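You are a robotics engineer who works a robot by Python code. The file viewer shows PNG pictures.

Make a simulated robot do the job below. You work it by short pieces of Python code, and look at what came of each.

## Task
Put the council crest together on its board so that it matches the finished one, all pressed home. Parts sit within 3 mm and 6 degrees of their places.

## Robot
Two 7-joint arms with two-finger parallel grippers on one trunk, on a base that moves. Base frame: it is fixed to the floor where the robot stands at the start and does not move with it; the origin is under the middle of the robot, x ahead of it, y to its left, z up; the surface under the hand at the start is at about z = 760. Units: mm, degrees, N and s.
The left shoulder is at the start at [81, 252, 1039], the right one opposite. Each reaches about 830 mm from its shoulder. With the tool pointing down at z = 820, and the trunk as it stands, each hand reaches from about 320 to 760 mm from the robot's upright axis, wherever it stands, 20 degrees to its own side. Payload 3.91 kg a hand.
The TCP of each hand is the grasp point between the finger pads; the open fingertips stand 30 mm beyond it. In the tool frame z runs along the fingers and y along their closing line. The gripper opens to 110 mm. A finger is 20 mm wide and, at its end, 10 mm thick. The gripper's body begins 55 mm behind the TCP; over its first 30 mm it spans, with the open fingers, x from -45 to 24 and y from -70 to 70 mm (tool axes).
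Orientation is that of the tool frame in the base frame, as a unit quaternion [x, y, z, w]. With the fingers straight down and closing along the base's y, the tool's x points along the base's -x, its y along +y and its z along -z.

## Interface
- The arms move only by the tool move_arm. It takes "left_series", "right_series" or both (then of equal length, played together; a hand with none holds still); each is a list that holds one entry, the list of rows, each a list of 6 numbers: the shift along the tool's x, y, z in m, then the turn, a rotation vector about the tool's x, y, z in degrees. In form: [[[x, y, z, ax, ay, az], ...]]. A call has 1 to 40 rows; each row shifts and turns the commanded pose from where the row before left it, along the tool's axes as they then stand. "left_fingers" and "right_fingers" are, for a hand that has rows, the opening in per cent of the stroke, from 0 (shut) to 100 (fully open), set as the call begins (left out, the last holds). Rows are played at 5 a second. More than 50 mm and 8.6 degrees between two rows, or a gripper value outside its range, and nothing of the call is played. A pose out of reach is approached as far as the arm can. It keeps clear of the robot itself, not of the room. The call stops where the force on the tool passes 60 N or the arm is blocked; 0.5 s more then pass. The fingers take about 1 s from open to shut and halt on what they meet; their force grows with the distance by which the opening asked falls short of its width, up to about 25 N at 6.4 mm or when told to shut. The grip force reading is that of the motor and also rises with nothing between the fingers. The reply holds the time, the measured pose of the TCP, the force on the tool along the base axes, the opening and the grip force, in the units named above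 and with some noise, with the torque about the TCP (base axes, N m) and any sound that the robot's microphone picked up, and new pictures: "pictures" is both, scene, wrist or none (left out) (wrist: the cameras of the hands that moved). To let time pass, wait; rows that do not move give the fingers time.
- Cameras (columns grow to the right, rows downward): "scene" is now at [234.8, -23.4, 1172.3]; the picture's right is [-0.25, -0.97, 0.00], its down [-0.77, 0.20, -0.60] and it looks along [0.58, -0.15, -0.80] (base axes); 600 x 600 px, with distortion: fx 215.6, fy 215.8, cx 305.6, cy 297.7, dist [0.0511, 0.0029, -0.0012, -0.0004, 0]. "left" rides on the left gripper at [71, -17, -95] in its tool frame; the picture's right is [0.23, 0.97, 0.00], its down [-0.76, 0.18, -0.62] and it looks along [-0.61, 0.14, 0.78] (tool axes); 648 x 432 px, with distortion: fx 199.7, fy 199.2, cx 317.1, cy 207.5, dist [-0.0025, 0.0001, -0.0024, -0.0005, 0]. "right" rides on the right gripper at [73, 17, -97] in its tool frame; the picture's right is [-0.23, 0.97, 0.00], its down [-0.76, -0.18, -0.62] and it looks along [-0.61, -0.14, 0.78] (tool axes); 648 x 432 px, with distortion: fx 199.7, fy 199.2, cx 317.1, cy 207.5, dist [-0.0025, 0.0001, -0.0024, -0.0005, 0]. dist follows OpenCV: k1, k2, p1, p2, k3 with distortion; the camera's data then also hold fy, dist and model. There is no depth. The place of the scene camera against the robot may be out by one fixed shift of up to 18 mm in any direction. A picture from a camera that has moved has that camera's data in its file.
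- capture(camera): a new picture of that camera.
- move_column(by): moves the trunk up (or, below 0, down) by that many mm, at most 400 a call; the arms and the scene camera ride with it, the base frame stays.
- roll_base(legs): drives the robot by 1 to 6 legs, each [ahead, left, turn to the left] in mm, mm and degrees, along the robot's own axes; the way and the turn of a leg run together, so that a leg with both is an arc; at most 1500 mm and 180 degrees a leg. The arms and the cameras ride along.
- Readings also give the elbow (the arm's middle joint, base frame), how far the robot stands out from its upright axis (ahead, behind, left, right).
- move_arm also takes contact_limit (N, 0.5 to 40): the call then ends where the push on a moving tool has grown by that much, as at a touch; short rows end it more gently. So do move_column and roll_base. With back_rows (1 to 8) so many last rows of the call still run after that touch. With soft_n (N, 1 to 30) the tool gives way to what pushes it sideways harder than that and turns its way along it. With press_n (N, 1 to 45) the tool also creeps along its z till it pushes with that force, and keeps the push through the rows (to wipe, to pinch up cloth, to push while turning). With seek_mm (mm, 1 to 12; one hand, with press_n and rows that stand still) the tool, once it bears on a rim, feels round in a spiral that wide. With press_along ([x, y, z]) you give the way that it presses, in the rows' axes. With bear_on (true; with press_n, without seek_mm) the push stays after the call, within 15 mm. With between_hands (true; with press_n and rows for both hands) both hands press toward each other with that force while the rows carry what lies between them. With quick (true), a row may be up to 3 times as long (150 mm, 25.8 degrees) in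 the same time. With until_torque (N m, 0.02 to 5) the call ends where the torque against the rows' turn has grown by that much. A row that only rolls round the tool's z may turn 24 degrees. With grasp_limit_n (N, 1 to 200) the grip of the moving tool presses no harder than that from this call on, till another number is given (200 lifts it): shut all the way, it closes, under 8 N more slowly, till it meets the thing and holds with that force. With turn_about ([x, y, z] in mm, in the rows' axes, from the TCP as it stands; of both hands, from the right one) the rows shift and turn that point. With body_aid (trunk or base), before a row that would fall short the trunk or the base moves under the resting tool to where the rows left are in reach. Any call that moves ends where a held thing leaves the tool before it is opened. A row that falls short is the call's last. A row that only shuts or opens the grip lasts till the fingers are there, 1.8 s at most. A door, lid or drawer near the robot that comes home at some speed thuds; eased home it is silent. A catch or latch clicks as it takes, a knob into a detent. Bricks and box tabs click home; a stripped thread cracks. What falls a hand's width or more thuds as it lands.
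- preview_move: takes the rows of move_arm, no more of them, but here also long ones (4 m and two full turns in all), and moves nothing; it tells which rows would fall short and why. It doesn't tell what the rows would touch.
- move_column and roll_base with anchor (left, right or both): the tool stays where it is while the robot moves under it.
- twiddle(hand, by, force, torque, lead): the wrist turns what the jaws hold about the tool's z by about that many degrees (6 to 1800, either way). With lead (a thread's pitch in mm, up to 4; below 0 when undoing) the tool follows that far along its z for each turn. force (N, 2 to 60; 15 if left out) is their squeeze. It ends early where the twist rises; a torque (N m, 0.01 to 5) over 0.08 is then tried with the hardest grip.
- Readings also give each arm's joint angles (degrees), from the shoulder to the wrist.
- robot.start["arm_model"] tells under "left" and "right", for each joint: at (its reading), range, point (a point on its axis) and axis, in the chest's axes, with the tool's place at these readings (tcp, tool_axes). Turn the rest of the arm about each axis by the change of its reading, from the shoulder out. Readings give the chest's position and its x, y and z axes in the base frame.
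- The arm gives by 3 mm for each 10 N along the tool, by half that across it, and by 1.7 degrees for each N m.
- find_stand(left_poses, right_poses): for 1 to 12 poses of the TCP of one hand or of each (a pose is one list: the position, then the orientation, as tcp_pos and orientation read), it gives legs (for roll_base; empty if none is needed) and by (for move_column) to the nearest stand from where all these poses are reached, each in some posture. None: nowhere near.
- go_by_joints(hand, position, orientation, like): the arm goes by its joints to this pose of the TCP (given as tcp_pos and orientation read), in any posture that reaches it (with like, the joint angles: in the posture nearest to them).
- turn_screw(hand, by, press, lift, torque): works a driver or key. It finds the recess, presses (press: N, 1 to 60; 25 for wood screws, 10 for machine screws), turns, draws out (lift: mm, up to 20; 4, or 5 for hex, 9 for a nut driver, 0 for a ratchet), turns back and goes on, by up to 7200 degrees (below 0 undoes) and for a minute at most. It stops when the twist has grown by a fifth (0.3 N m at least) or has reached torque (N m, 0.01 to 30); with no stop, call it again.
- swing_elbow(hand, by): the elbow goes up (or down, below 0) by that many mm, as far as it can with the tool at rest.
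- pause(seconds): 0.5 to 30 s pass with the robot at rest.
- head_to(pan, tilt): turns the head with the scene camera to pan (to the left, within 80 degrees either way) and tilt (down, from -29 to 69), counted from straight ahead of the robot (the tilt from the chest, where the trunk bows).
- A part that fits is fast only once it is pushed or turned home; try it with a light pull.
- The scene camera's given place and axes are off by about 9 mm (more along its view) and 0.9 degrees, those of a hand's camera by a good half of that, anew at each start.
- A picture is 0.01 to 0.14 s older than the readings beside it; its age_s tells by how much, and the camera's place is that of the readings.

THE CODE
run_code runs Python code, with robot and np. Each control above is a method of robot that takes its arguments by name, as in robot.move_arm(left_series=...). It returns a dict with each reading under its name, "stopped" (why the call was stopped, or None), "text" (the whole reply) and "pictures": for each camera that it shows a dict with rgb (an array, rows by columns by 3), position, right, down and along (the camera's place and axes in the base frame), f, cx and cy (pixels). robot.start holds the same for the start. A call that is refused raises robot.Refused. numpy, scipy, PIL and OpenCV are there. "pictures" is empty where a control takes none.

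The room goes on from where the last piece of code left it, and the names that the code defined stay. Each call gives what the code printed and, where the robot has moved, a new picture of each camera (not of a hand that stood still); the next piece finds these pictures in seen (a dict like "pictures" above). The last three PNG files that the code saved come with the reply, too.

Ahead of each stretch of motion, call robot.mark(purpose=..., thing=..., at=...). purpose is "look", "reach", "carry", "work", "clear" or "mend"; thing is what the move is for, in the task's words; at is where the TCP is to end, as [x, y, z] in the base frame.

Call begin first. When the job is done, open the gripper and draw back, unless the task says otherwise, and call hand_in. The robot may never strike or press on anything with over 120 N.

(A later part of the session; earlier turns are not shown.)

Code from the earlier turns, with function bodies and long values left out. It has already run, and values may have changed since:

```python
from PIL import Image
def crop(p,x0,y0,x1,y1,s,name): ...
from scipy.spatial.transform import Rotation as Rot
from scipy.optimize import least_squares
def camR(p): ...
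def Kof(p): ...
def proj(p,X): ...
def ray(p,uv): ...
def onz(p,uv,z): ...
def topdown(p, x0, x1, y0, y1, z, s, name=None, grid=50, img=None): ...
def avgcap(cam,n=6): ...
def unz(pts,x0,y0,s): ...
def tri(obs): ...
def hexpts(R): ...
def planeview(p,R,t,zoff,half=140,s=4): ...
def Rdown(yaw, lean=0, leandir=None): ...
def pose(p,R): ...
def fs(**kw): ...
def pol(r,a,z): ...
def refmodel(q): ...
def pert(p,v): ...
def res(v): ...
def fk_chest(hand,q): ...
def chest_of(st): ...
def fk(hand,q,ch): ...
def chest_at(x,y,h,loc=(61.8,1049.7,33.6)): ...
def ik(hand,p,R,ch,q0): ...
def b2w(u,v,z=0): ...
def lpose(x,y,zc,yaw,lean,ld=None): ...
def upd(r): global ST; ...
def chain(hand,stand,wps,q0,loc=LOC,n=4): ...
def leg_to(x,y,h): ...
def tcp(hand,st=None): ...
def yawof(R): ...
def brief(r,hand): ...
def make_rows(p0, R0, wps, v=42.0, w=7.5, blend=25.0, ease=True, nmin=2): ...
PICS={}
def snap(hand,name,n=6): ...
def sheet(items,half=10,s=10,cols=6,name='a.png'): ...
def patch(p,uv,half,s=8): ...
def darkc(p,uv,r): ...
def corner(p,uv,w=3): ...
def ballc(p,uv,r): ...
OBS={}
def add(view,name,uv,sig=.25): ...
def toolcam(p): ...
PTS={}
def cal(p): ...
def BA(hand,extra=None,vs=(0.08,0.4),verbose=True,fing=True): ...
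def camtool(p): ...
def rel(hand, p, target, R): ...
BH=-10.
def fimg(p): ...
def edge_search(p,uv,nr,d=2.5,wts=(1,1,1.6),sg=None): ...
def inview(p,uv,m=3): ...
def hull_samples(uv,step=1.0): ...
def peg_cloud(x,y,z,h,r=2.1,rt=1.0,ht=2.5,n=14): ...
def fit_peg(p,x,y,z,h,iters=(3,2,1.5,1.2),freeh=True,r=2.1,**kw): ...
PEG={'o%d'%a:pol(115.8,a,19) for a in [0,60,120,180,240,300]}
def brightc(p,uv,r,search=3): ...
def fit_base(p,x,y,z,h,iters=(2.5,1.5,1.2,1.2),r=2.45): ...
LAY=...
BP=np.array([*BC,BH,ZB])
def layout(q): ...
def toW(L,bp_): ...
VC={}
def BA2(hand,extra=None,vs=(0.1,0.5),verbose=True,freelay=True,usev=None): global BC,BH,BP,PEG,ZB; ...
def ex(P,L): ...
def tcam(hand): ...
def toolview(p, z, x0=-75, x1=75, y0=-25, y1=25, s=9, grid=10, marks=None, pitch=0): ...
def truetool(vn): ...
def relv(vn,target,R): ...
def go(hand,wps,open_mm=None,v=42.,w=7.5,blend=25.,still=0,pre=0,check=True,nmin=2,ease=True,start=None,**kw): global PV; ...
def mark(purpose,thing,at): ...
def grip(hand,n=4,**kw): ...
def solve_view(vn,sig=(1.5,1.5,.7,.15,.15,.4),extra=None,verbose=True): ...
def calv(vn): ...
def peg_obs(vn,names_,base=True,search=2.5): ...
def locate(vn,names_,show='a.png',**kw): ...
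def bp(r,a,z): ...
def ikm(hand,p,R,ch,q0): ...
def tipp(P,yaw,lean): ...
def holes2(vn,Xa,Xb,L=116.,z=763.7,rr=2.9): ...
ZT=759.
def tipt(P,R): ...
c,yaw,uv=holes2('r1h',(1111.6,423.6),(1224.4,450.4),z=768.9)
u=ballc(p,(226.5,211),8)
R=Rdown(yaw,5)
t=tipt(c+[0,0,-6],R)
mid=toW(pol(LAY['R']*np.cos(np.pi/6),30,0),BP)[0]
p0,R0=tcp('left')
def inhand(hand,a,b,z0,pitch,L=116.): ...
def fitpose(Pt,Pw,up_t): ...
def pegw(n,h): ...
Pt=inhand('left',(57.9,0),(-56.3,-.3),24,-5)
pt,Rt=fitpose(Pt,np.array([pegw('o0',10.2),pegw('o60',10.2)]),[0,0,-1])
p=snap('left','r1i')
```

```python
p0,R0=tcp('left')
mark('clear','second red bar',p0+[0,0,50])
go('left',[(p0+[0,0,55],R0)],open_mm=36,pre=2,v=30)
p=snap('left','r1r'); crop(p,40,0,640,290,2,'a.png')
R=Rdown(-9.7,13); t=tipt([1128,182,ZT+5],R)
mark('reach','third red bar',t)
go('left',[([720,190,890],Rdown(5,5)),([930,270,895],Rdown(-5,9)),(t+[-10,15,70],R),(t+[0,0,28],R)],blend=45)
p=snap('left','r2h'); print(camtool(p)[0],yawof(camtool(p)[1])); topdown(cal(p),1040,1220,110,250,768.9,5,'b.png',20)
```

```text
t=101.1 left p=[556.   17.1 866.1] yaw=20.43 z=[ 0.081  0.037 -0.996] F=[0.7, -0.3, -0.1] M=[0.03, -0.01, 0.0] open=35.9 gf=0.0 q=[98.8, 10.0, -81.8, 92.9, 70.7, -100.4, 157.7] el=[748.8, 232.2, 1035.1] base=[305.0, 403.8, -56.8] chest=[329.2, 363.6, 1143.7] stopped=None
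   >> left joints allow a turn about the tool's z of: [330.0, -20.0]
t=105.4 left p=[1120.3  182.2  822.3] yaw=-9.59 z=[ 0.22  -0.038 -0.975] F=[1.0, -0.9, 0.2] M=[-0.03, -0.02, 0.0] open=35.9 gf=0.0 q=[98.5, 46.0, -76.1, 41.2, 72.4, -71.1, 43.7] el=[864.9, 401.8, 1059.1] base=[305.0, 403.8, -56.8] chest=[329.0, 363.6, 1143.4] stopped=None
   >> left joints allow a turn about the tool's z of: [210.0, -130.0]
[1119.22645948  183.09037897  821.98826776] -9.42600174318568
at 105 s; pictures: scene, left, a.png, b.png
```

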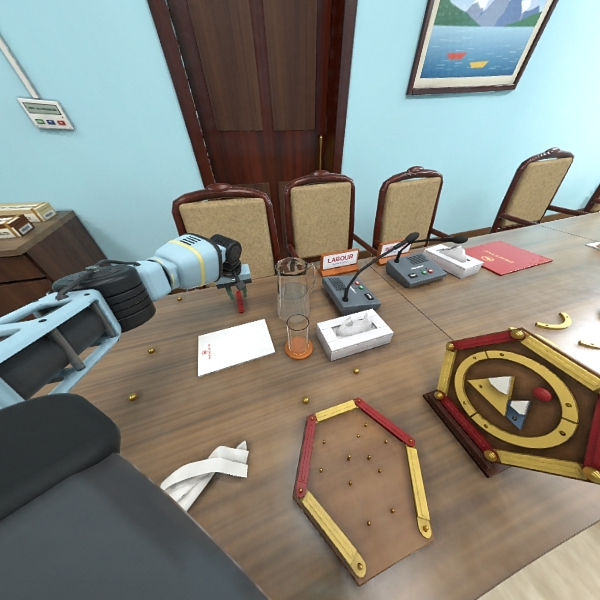

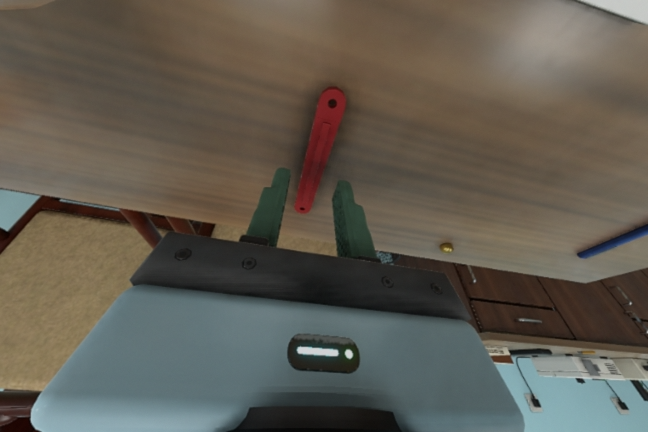

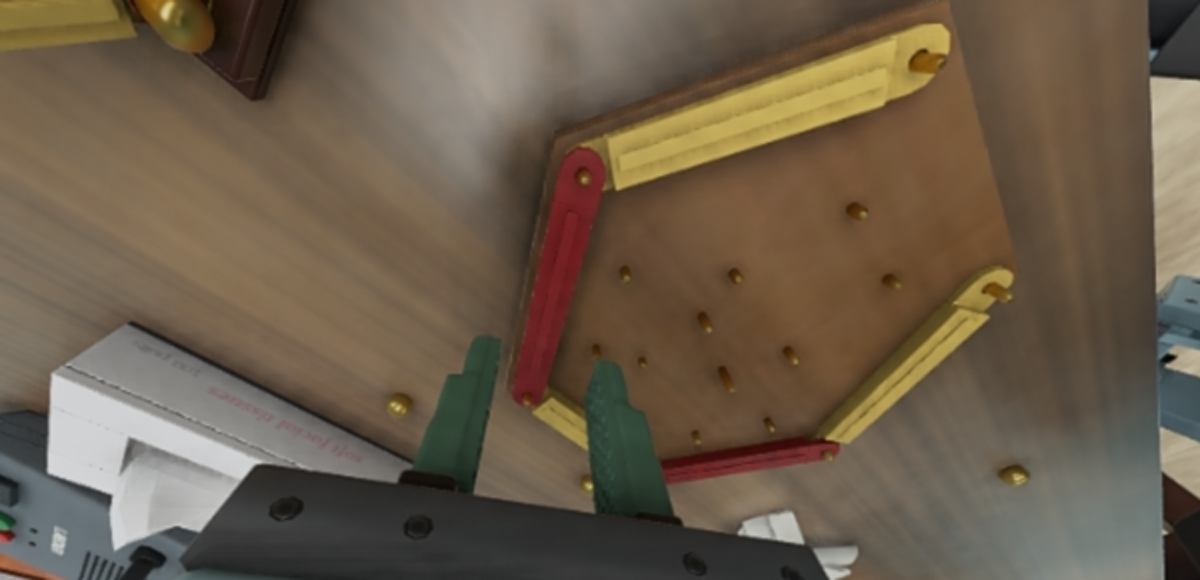

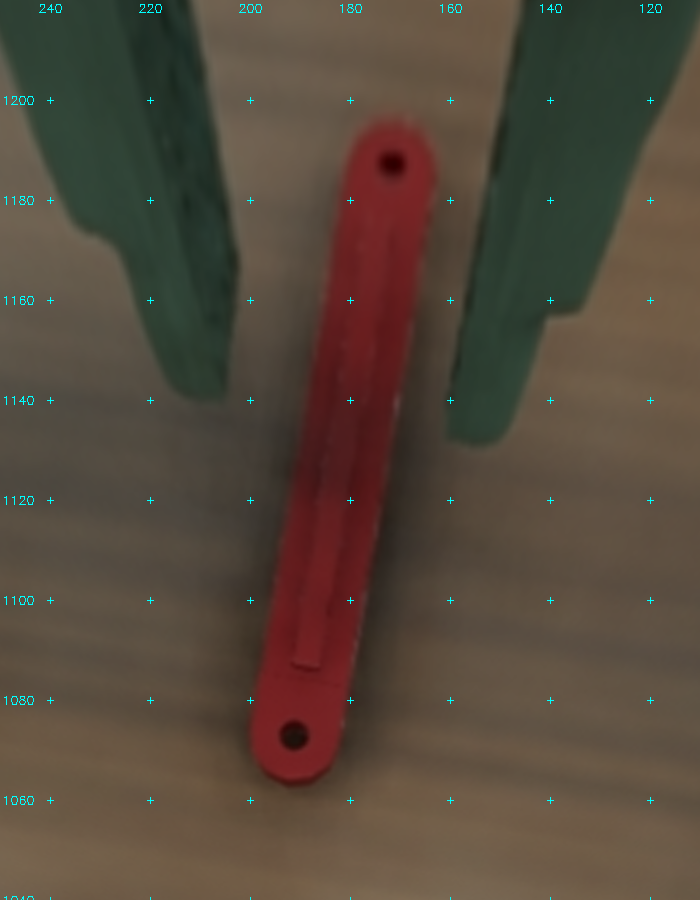

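```python
c,yaw,uv=holes2('r2h',(1073,191.2),(1187.4,171.6),z=768.9)
R=Rdown(yaw,13); t=tipt(c+[2,-.3,-5.7],R)
go('left',[relv('r2h',t,R)],v=10)
grip('left')
p=snap('left','r2c'); print(camtool(p)[0])
mid=toW(pol(LAY['R']*np.cos(np.pi/6),270,0),BP)[0]; Rt=Rdown(BH-90,13); pt=tipt(mid+[-.3,-2,4.5],Rt); print(pt)
mark('carry','third red bar',pt)
p0,R0=tcp('left')
go('left',[(p0+[-10,15,85],R),([930,275,890],Rdown(-25,13)),([640,135,885],Rdown(-70,13)),(pt+[10,0,62],Rt),(pt+[0,0,24],Rt)],blend=45)
p=snap('left','r2p',10); print(camtool(p)[0],yawof(camtool(p)[1])); crop(p,40,0,640,290,2,'a.png')
Image.fromarray(np.vstack([toolview(PICS[n],24,y0=-18,y1=18,pitch=-13) for n in ['r2c','r2p']])).save('b.png')
```

```text
holes [[1072.82, 191.14, 768.88], [1187.16, 171.56, 768.88]] centre [1129.99  181.35  768.88] dir -9.72
t=107.1 left p=[1127.9  180.4  792.6] yaw=-9.93 z=[ 0.22  -0.039 -0.975] F=[0.5, -0.1, -0.4] M=[-0.01, 0.01, 0.0] open=35.9 gf=0.1 q=[96.7, 40.7, -75.0, 30.3, 73.0, -67.2, 37.6] el=[854.7, 379.1, 1047.5] base=[305.0, 403.8, -56.8] chest=[329.0, 363.6, 1143.4] stopped=None
   >> left joints allow a turn about the tool's z of: [210.0, -130.0]
t=108.2 left p=[1127.9  180.6  792.4] yaw=-9.93 z=[ 0.22  -0.039 -0.975] F=[-1.1, 0.0, -0.4] M=[0.0, 0.0, -0.03] open=17.1 gf=24.7 q=[96.7, 40.8, -75.0, 30.3, 73.0, -67.2, 37.7] el=[854.7, 379.1, 1047.5] base=[305.0, 403.8, -56.8] chest=[329.1, 363.7, 1143.4] stopped=None
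   >> left joints allow a turn about the tool's z of: [210.0, -130.0]
[1126.45930751  180.65817366  792.8147784 ]
[423.4506899  134.90768939 810.41541478]
t=113.2 left p=[423.5 136.8 832. ] yaw=-99.71 z=[-0.036 -0.228 -0.973] F=[0.1, -0.4, 0.2] M=[0.01, 0.02, 0.01] open=16.8 gf=25.1 q=[94.2, 8.0, -96.6, 124.7, 53.2, -91.2, 73.1] el=[732.7, 239.4, 1001.6] base=[305.0, 403.8, -56.8] chest=[328.9, 363.6, 1143.5] stopped=None
   >> left joints allow a turn about the tool's z of: [230.0, -120.0]
[421.82885428 137.52132574 831.32061681] -99.82971225661848
at 113 s; pictures: scene, left, a.png, b.png
```

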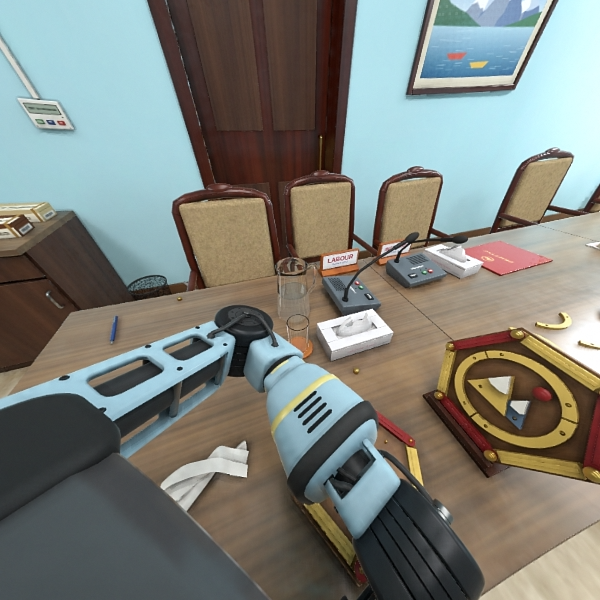

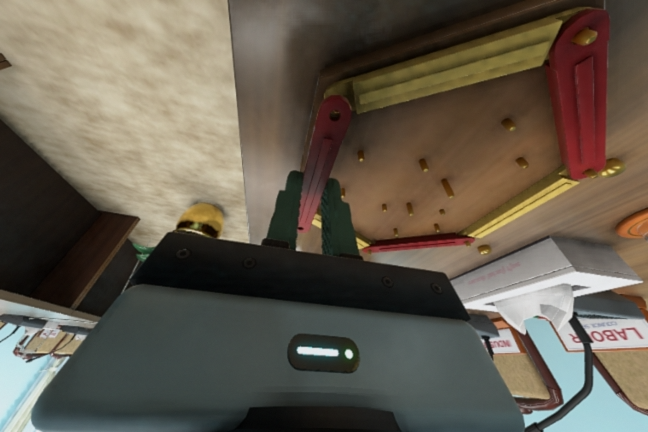

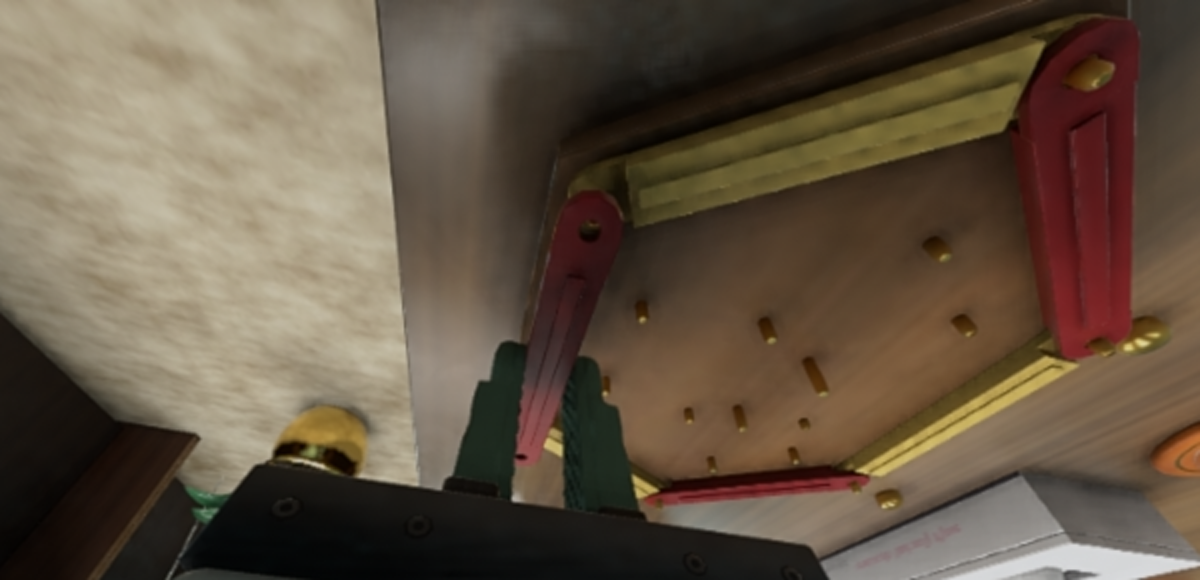

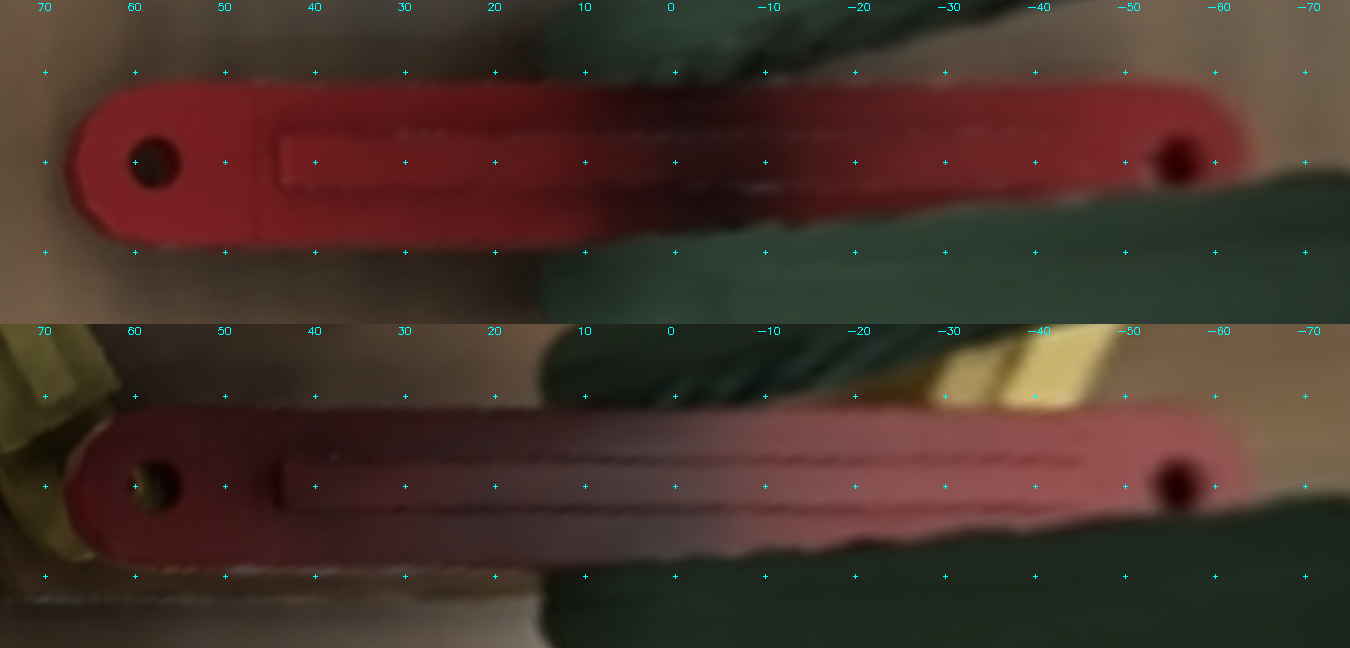

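```python
locate('r2p',['r252','bL','bT','sun','gT','gL','r12','r168','r132','r48'],show='a.png')
assert np.linalg.norm(VC['r2p'][3:])<3
Pt=inhand('left',(57.9,-.05),(-55.8,.15),24,-13)
pt,Rt=fitpose(Pt,np.array([pegw('o240',10.2),pegw('o300',10.2)]),[0,0,-1]); print(pt,yawof(Rt),Rt.as_matrix()[:,2])
r=go('left',[relv('r2p',pt+[0,0,16],Rt),relv('r2p',pt+[0,0,-7],Rt)],v=4.5,blend=2,contact_limit=13,still=2)
p=snap('left','r2i'); print(camtool(p)[0]); Image.fromarray(np.vstack([toolview(PICS[n],23.3,y0=-18,y1=18,pitch=-13) for n in ['r2p','r2i']])).save('b.png')
```

```text
r2p shift [-0.37  0.63 -0.5 ] rot [-0.11  0.07  0.15] rms 0.35 {'bT_t': 0.9, 'sun_t': 0.7, 'r132_t': 1.4}
  true tool [421.64 137.99 831.02] -99.68 [-0.0378 -0.2275 -0.973 ]
in hand [[58.05, -0.14, 9.95], [-54.98, 0.06, 36.05]]
[423.274235   133.87266484 809.63922015] -99.79389658530395 [-0.03788515 -0.22173756 -0.97437014]
t=115.6 left p=[424.4 132.5 809.7] yaw=-99.77 z=[-0.034 -0.221 -0.975] F=[-0.5, -0.5, 1.5] M=[-0.06, 0.0, -0.01] open=16.8 gf=24.9 q=[92.9, 8.3, -99.0, 122.1, 51.0, -88.7, 71.9] el=[728.5, 243.0, 996.2] base=[305.0, 403.8, -56.8] chest=[329.2, 365.5, 1145.1] stopped=stopped in row 9 (left hand): the force on the tool changed by as much as was asked; the commanded pose now lies on the row's line, as far along as the tool got
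   >> left joints allow a turn about the tool's z of: [210.0, -130.0]
   >> stopped in row 9 (left hand): the force on the tool changed by as much as was asked; the commanded pose now lies on the row's line, as far along as the tool got
[423.28656705 132.81831661 808.66721317]
at 116 s; pictures: scene, left, a.png, b.png
```

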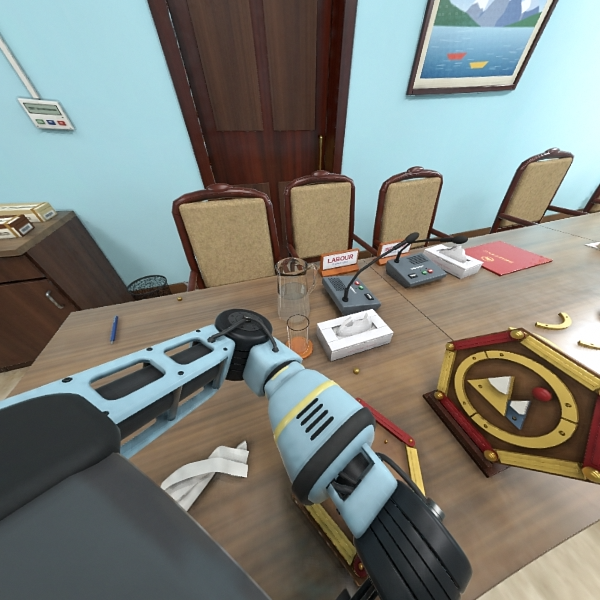

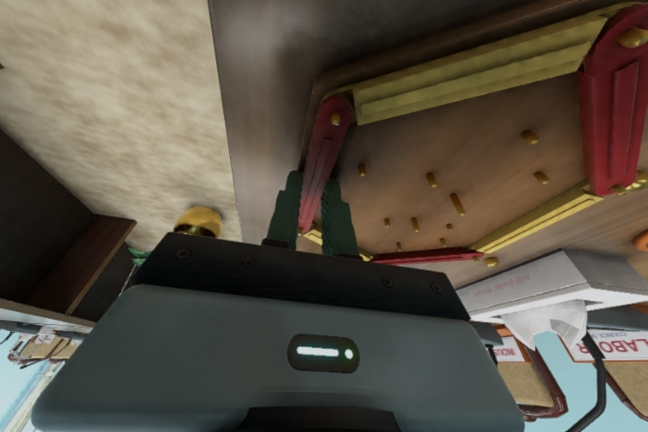

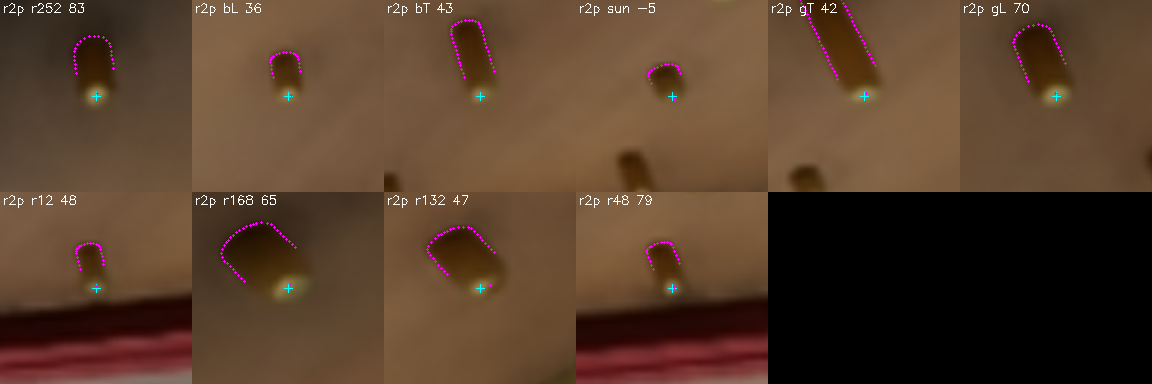

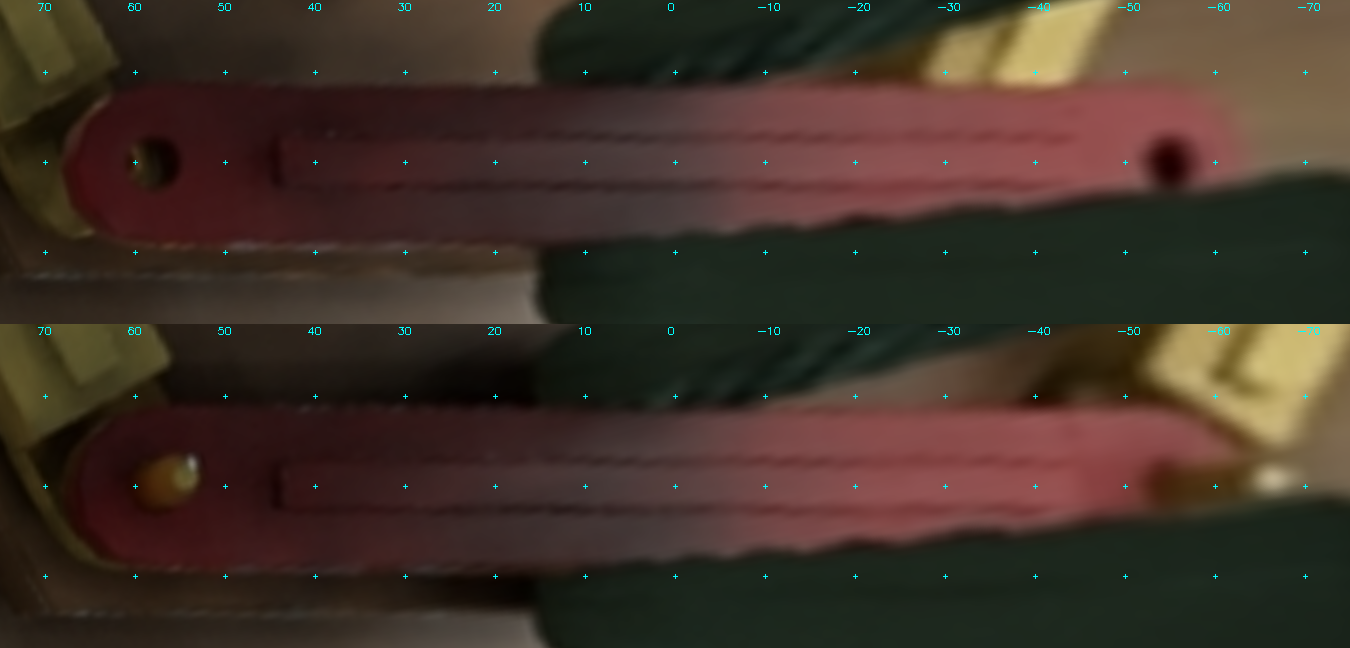

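```python
BALL={'L':PTS['b690L'],'R':PTS['b690R'],'near':PTS['bNear'],'899':PTS['b895'],'1033':np.array([1033,467,762.3]),'far':np.array([1256,376,762.3])}
its=[]
for vn,b in [('g1i','L'),('g1n','L'),('g1p','L'),('g1w','L'),('g2i','R'),('g2i','near'),('r1i','R'),('r1i','near'),('r2i','R'),('g3h','899'),('r3h','899'),('g1d','899'),('r1h','far'),('r2h','far'),('r3i','899')]:
    its.append((vn+' '+b,PICS[vn],proj(calv(vn),BALL[b])[0]))
sheet(its,20,7,5,'a.png')
```

```text
at 116 s; pictures: a.png
```

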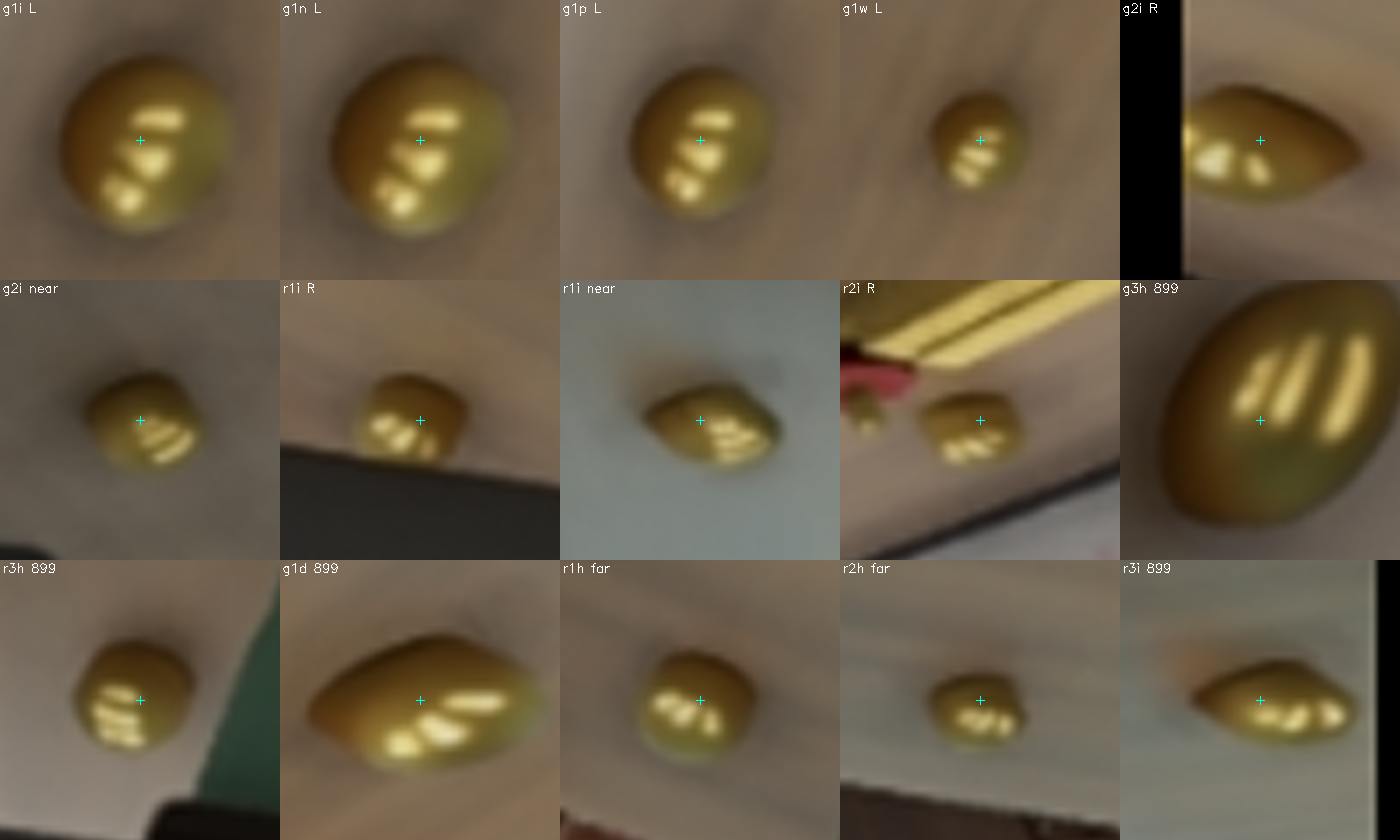

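```python
def dome_cloud(r,hc,hd,n=28):
    a=np.arange(n)*2*np.pi/n; c=np.stack([np.cos(a),np.sin(a),0*a],1); L=[c*r]
    for t in np.radians([0,15,30,45,60,75,88]): L.append(c*r*np.cos(t)+[0,0,hc+hd*np.sin(t)])
    return np.vstack(L)
def goldness_sg(): return (0.0,-.55,1.0)   # outward: more blue relative to green
def fit_multi(items,shape0,cloud,iters=(3,2,1.5,1.2),free=True,sg=None,pz=None):
    # items: (pic,cam,X0(3),Rmat,maskfn); each has its own x,y (along the columns of Rmat)
    ns=len(shape0); v=np.r_[shape0,np.zeros(2*len(items))]
    def UV(v,i):
        p,c,X,Rm,_=items[i]; return proj(c,X+(cloud(*v[:ns])+[v[ns+2*i],v[ns+2*i+1],0])@Rm.T)
    for d in iters:
        D=[]
        for i,(p,c,X,Rm,mk) in enumerate(items):
            uv=UV(v,i); I,J,W,N=hull_samples(uv,.8); q=uv[I]*(1-W)+uv[J]*W
            off,st=edge_search(p,q,N,d,sg=sg); w=np.clip(st/(np.percentile(st,60)+1e-6),0,1)*inview(p,q)
            if mk is not None: w=w*mk(q)
            D.append((I,J,W,N,q+N*off[:,None],w))
        def f(u):
            o=[(u[:ns]-shape0)/(5 if free else .002)]
            for i,(I,J,W,N,tq,w) in enumerate(D):
                uv=UV(u,i); o.append((((uv[I]*(1-W)+uv[J]*W)-tq)*N).sum(1)*w/.3)
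            return np.concatenate(o)
        s=least_squares(f,v,loss='soft_l1'); v=s.x
    outl=[]
    for i in range(len(items)):
        uv=UV(v,i); I,J,W,N=hull_samples(uv,.8); outl.append(uv[I]*(1-W)+uv[J]*W)
    P=np.array([it[2]+it[3]@[v[ns+2*i],v[ns+2*i+1],0] for i,it in enumerate(items)])
    return v[:ns],P,outl,np.sqrt(np.mean(s.fun**2))*.3
L=[('g1i','L'),('g1p','L'),('g2i','near'),('r1i','near'),('r2i','R'),('r3h','899'),('g1d','899'),('r1h','far'),('r2h','far'),('g3h','899')]
items=[(PICS[v],calv(v),np.r_[BALL[b][:2],ZT],np.eye(3),None) for v,b in L]
items=[(p,c,np.r_[onz(c,ballc(p,proj(c,X+[0,0,5])[0],9 if i not in (0,1,6,9) else 13),ZT+5)[0][:2],ZT],R_,m) for i,(p,c,X,R_,m) in enumerate(items)]
sh,P,outl,e=fit_multi(items,np.array([8,5,6.]),dome_cloud,sg=goldness_sg()); print(sh,e); 
for l,x in zip(L,P): print(l,x.round(1))
sheet([(str(l),it[0],o.mean(0),o) for l,it,o in zip(L,items,outl)],22,7,5,'a.png')
```

```text
[7.97764548 5.63963453 6.08614814] 0.26644861531450353
('g1i', 'L') [683.8 140.7 759. ]
('g1p', 'L') [683.6 140.7 759. ]
('g2i', 'near') [482.7 411.2 759. ]
('r1i', 'near') [482.3 412.7 759. ]
('r2i', 'R') [683.3 -18.7 759. ]
('r3h', '899') [898.9 504.3 759. ]
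('g1d', '899') [899.3 503.4 759. ]
('r1h', 'far') [1256.5  376.1  759. ]
('r2h', 'far') [1258.5  376.7  759. ]
('g3h', '899') [898.7 505.  759. ]
at 116 s; pictures: a.png
```

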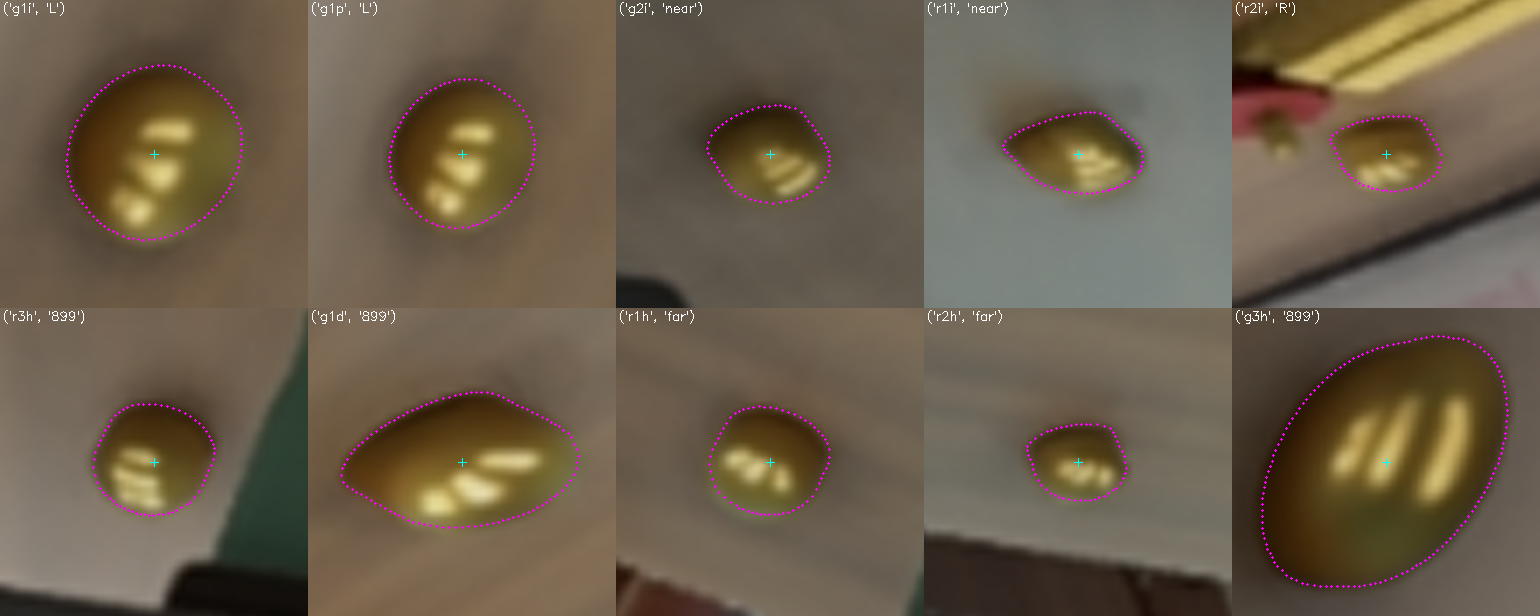

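```python
DOME=np.array([8,5.6,6.1])
BALL.update({'L':np.array([683.7,140.7,ZT]),'near':np.array([482.7,411.2,ZT]),'899':np.array([899,504,ZT]),'far':np.array([1256.5,376.1,ZT]),'R':np.array([685,-19,ZT]),'1033':np.array([1033,467,ZT])})
def fit_ball(vn,X,mask=None,name='b.png',cloud=dome_cloud,shape=None,sg=None):
    shape=DOME if shape is None else shape
    p=PICS[vn]; c=calv(vn); 
    sh,P,outl,e=fit_multi([(p,c,np.array(X,float),np.eye(3),mask)],shape,cloud,iters=(5,4,3,2,1.5,1.2),free=False,sg=goldness_sg() if sg is None else sg)
    print('ball',P[0].round(2),'err',round(e,2)); sheet([(vn,p,outl[0].mean(0),outl[0])],30,8,1,name); return P[0]
p0,R0=tcp('left')
mark('clear','third red bar',p0+[0,0,50])
go('left',[(p0+[0,0,50],R0)],open_mm=34,pre=2,v=30)
R=Rdown(-85); t=BALL['L']+[0,0,31.8]
mark('reach','first corner cap',t)
go('left',[(t+[-15,0,70],R),(t+[0,0,26],R)],blend=40)
p=snap('left','bLh'); print(camtool(p)[0],yawof(camtool(p)[1])); X=fit_ball('bLh',BALL['L'])
```

```text
t=117.3 left p=[423.7 133.3 859.3] yaw=-99.76 z=[-0.033 -0.223 -0.974] F=[0.4, 0.5, -0.3] M=[0.0, -0.03, 0.0] open=33.9 gf=0.0 q=[96.3, 7.6, -93.1, 125.6, 57.4, -93.7, 73.0] el=[733.2, 232.2, 1011.6] base=[305.0, 403.8, -56.8] chest=[329.2, 365.4, 1145.2] stopped=None
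   >> left joints allow a turn about the tool's z of: [260.0, -110.0]
t=119.6 left p=[683.8 141.1 815.9] yaw=-85.22 z=[-0.003  0.008 -1.   ] F=[0.0, -0.5, -0.6] M=[-0.01, 0.0, 0.01] open=33.9 gf=0.0 q=[96.2, 42.8, -88.4, 114.6, 71.4, -85.3, 44.0] el=[857.5, 393.8, 1041.5] base=[305.0, 403.8, -56.8] chest=[329.2, 365.4, 1145.3] stopped=None
   >> left joints allow a turn about the tool's z of: [220.0, -130.0]
[683.96357195 140.8243131  817.10089409] -85.11102605983434
ball [683.52 140.96 759.  ] err 0.31
at 120 s; pictures: scene, left, b.png
```

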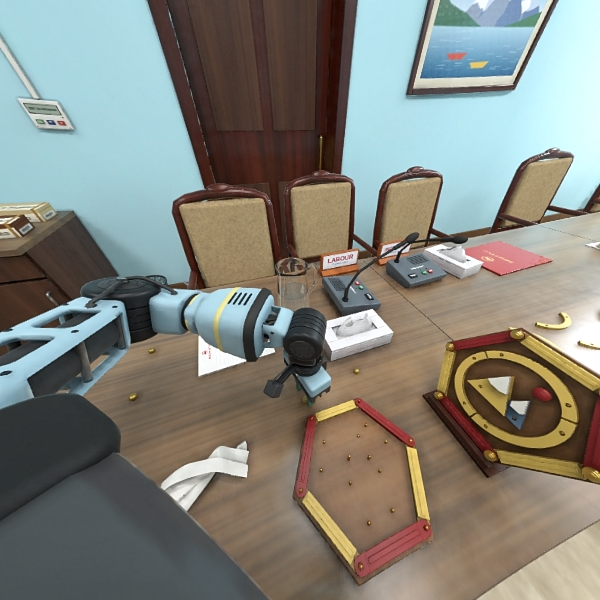

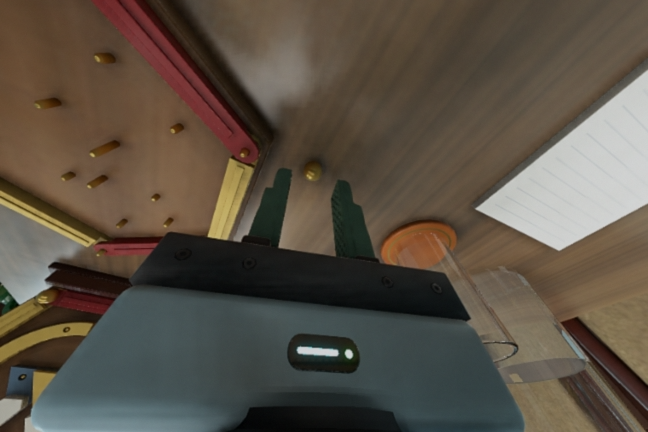

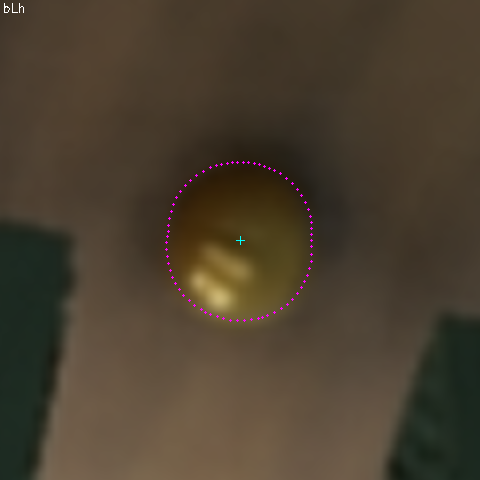

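```python
locate('bLh',['r252','r168','gT','gL','bL','bT','sun','r132','r12','r48'],show=None)
X=fit_ball('bLh',X)
go('left',[relv('bLh',X+[0,0,31.7],R)],v=10)
grip('left')
p=snap('left','bLc'); print(camtool(p)[0])
pw=pegw('o120',10.2); pt=pw+[0,0,31.7]
mark('carry','first corner cap',pt)
p0,R0=tcp('left')
go('left',[(p0+[0,0,48],R),(pt+[0,0,20],R),(pt+[0,0,14],R)],v=25,blend=20)
p=snap('left','bLp',10); print(camtool(p)[0],yawof(camtool(p)[1]))
sheet([(n,PICS[n],(315,183)) for n in ['bLc','bLp']],30,10,2,'b.png')
```

```text
bLh shift [ 0.15  0.2  -0.79] rot [0.12 0.13 0.07] rms 15.42 {'r252_t': 97.5, 'gL_t': 0.9}
  true tool [683.97 141.27 816.09] -85.04 [-0.0055  0.0097 -0.9999]
ball [683.29 141.99 759.  ] err 0.35
t=121.0 left p=[682.7 140.6 791.8] yaw=-85.22 z=[ 0.002 -0.004 -1.   ] F=[-0.8, 0.2, -0.6] M=[-0.03, 0.0, 0.0] open=33.9 gf=0.1 q=[94.5, 42.4, -90.7, 113.3, 68.2, -82.2, 44.0] el=[849.8, 393.7, 1035.0] base=[305.0, 403.8, -56.8] chest=[328.5, 363.7, 1145.3] stopped=None
   >> left joints allow a turn about the tool's z of: [220.0, -150.0]
t=122.3 left p=[682.7 140.6 791.7] yaw=-85.22 z=[ 0.002 -0.004 -1.   ] F=[0.5, 0.7, 0.5] M=[0.03, 0.0, -0.01] open=14.9 gf=24.8 q=[94.5, 42.4, -90.7, 113.3, 68.2, -82.2, 44.0] el=[849.8, 393.7, 1035.0] base=[305.0, 403.8, -56.8] chest=[328.5, 363.6, 1145.3] stopped=None
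   >> left joints allow a turn about the tool's z of: [220.0, -150.0]
[683.39507777 140.65116025 791.25004438]
t=124.2 left p=[632.4 152.9 833.3] yaw=-85.22 z=[ 0.002 -0.004 -1.   ] F=[-0.5, -0.8, -0.1] M=[0.0, 0.01, 0.0] open=14.9 gf=24.9 q=[97.6, 39.1, -89.4, 122.5, 70.8, -88.2, 55.1] el=[848.2, 372.7, 1042.5] base=[305.0, 403.8, -56.8] chest=[330.0, 365.3, 1142.9] stopped=None
   >> left joints allow a turn about the tool's z of: [230.0, -120.0]
[631.61643718 153.73945077 832.18795798] -85.17507545337612
at 124 s; pictures: scene, left, b.png
```

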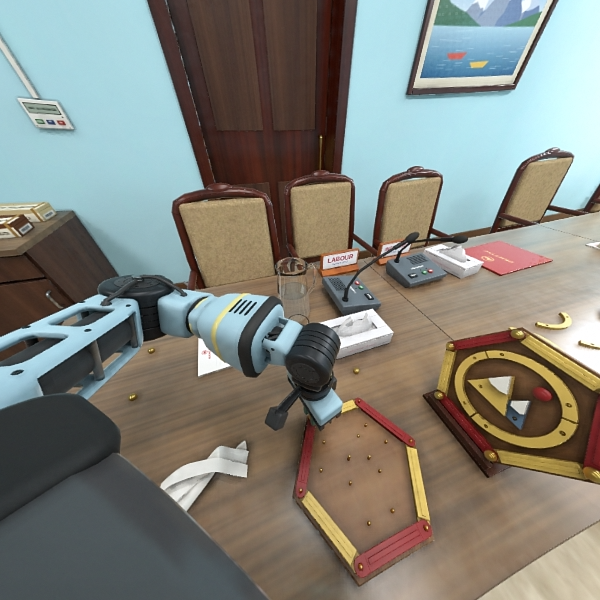

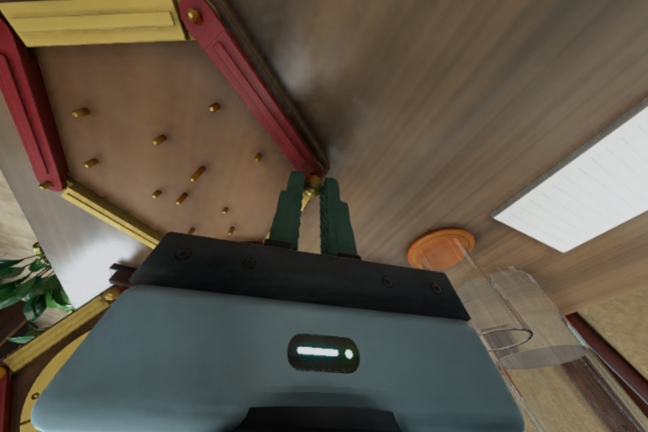

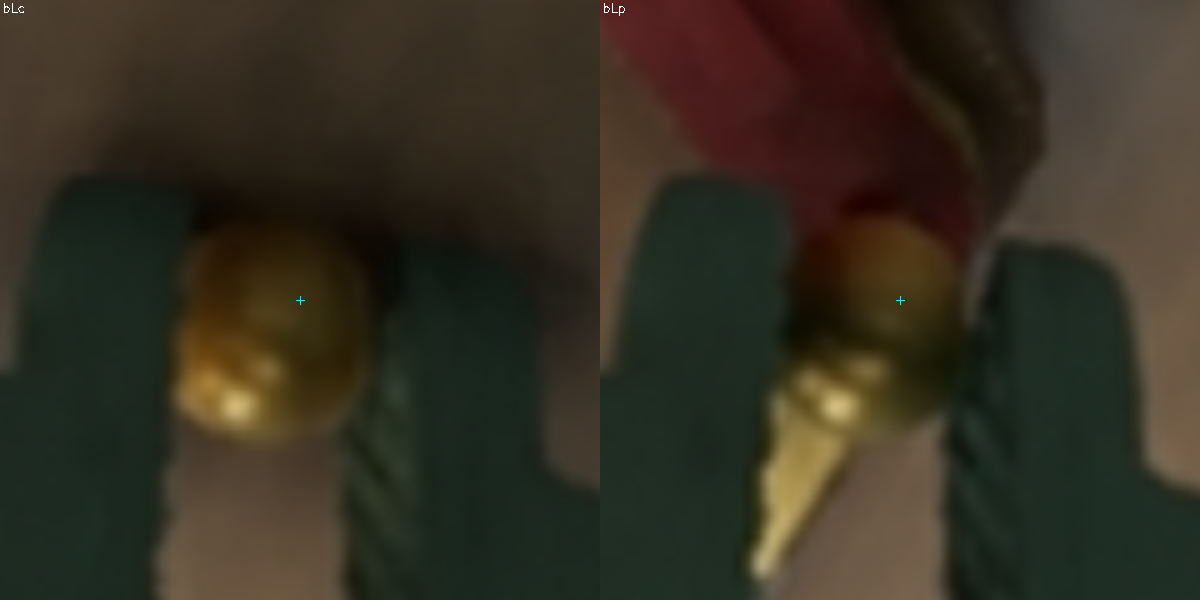

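```python
def vis_pegs(vn,excl=()):
    c=calv(vn); p=PICS[vn]; out=[]; im=p['rgb'].astype(float)
    for n in ['r48','r132','r168','r252','r288','r12','gT','gL','bT','bL','sun']:
        if n in excl: continue
        uv=proj(c,[pegw(n,0),pegw(n,PEG[n][2])])
        if not inview(p,uv,9).all(): continue
        if p['hand']=='left': lim=232+(uv[:,0]-168)*(273-232)/(446-168)
        else: lim=265+(uv[:,0]-150)*(219-265)/(494-150)
        if (uv[:,1]>lim-3).any(): continue
        ok=True
        for u in uv:
            t=im[int(u[1])-5:int(u[1])+6,int(u[0])-5:int(u[0])+6]
            if ((t[...,1]>t[...,0]*1.12)).mean()>.02: ok=False
        if ok: out.append(n)
    return out
def loc(vn,excl=(),show=None,**kw):
    for k in [k for k in OBS if k[0]==vn and k[1][-2:] in('_b','_t')]: del OBS[k]
    ns=vis_pegs(vn,excl); print(ns); locate(vn,ns,show=show,**kw)
def held_ball(vn,zb,x0=0.,Rm=None,name='b.png'):
    # ball with its foot's middle near tool (x0,0,zb); fit x,y from the outline's near and far ends
    p=PICS[vn]; c=tcam(p['hand']); Rm=np.diag([1.,-1,-1]) if Rm is None else Rm
    X=np.array([x0,0,zb]); u0=proj(c,X+Rm[:,2]*5)[0]
    sh,P,outl,e=fit_multi([(p,c,X,Rm,lambda q:np.abs(q[:,0]-u0[0])<7)],DOME,dome_cloud,iters=(3,2,1.5,1.2),free=False,sg=None)
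    print('held',P[0].round(2),round(e,2)); sheet([(vn,p,outl[0].mean(0),outl[0])],25,10,1,name); return P[0]
loc('bLc'); pc,Rc=truetool('bLc'); o=Rc.inv().apply(np.array([683.6,140.8,ZT])-pc); print('foot in tool',o)
held_ball('bLc',o[2],name='b.png'); held_ball('bLp',o[2],name='c.png')
loc('bLp',show='a.png')
```

```text
['r132', 'r168', 'gT', 'bT', 'bL', 'sun']
bLc shift [-0.41  1.41  0.39] rot [-0.05  0.01  0.2 ] rms 0.32 {'r168_t': 1.1}
  true tool [683.25 142.06 791.7 ] -85.05 [ 0.003  -0.0048 -1.    ]
foot in tool [-1.11828246  0.14982479 32.71158997]
held [-1.16 -1.16 32.71] 0.14
held [-0.08  0.25 32.71] 0.31
['r48', 'r132', 'r168', 'r252', 'r288', 'gT', 'gL', 'bT', 'bL', 'sun']
bLp shift [-0.86  0.59  0.71] rot [-0.04  0.1   0.11] rms 0.19 {}
  true tool [630.74 154.31 832.91] -85.06 [ 0.0018 -0.0051 -1.    ]
at 124 s; pictures: b.png, c.png, a.png
```

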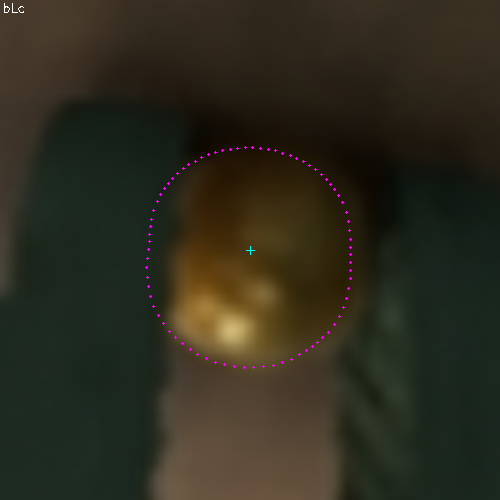

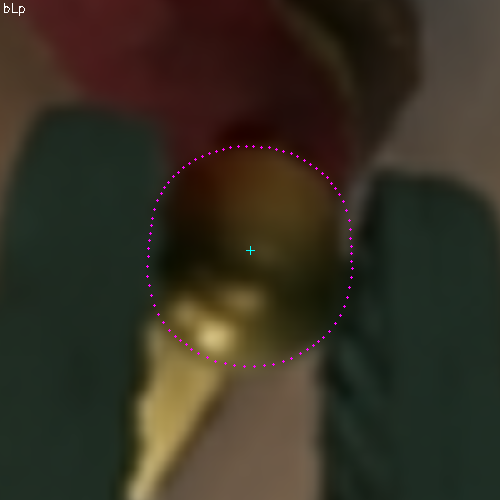

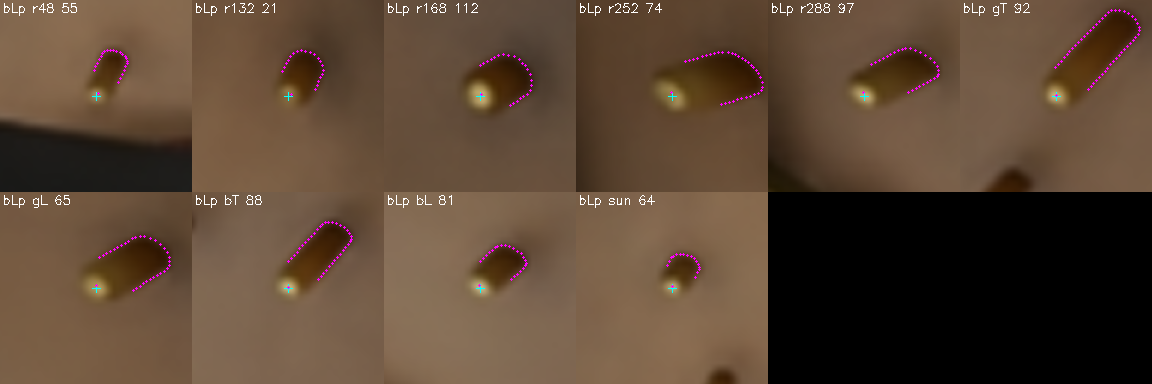

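```python
pw=pegw('o120',10.2); pt=pw-R.apply([-.6,.15,32.7]); print(pt)
r=go('left',[relv('bLp',pt+[0,0,10],R),relv('bLp',pt+[0,0,-2],R)],v=2.2,blend=1,contact_limit=3.5,still=2)
p=snap('left','bLi'); loc('bLi'); sheet([(n,PICS[n],(315,183)) for n in ['bLp','bLi']],30,10,2,'b.png')
```

```text
[630.22563593 154.17375627 819.58431284]
t=126.5 left p=[631.3 153.6 819. ] yaw=-84.57 z=[ 0.006  0.003 -1.   ] F=[0.4, 0.4, 0.3] M=[0.0, 0.02, 0.01] open=14.9 gf=25.3 q=[96.2, 38.6, -90.2, 121.3, 69.2, -87.6, 55.3] el=[845.8, 373.2, 1034.1] base=[305.0, 403.8, -56.8] chest=[330.0, 365.4, 1142.9] stopped=stopped in row 9 (left hand): the force on the tool changed by as much as was asked; the commanded pose now lies on the row's line, as far along as the tool got
   >> left joints allow a turn about the tool's z of: [230.0, -130.0]
   >> heard: snap
   >> stopped in row 9 (left hand): the force on the tool changed by as much as was asked; the commanded pose now lies on the row's line, as far along as the tool got
['r132', 'r168', 'r252', 'r288', 'gT', 'gL', 'bT', 'bL', 'sun']
bLi shift [ 0.13  0.15 -0.6 ] rot [0.05 0.05 0.01] rms 0.19 {}
  true tool [630.5  154.21 820.08] -84.58 [ 0.0059  0.0036 -1.    ]
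at 127 s; pictures: scene, left, b.png
```

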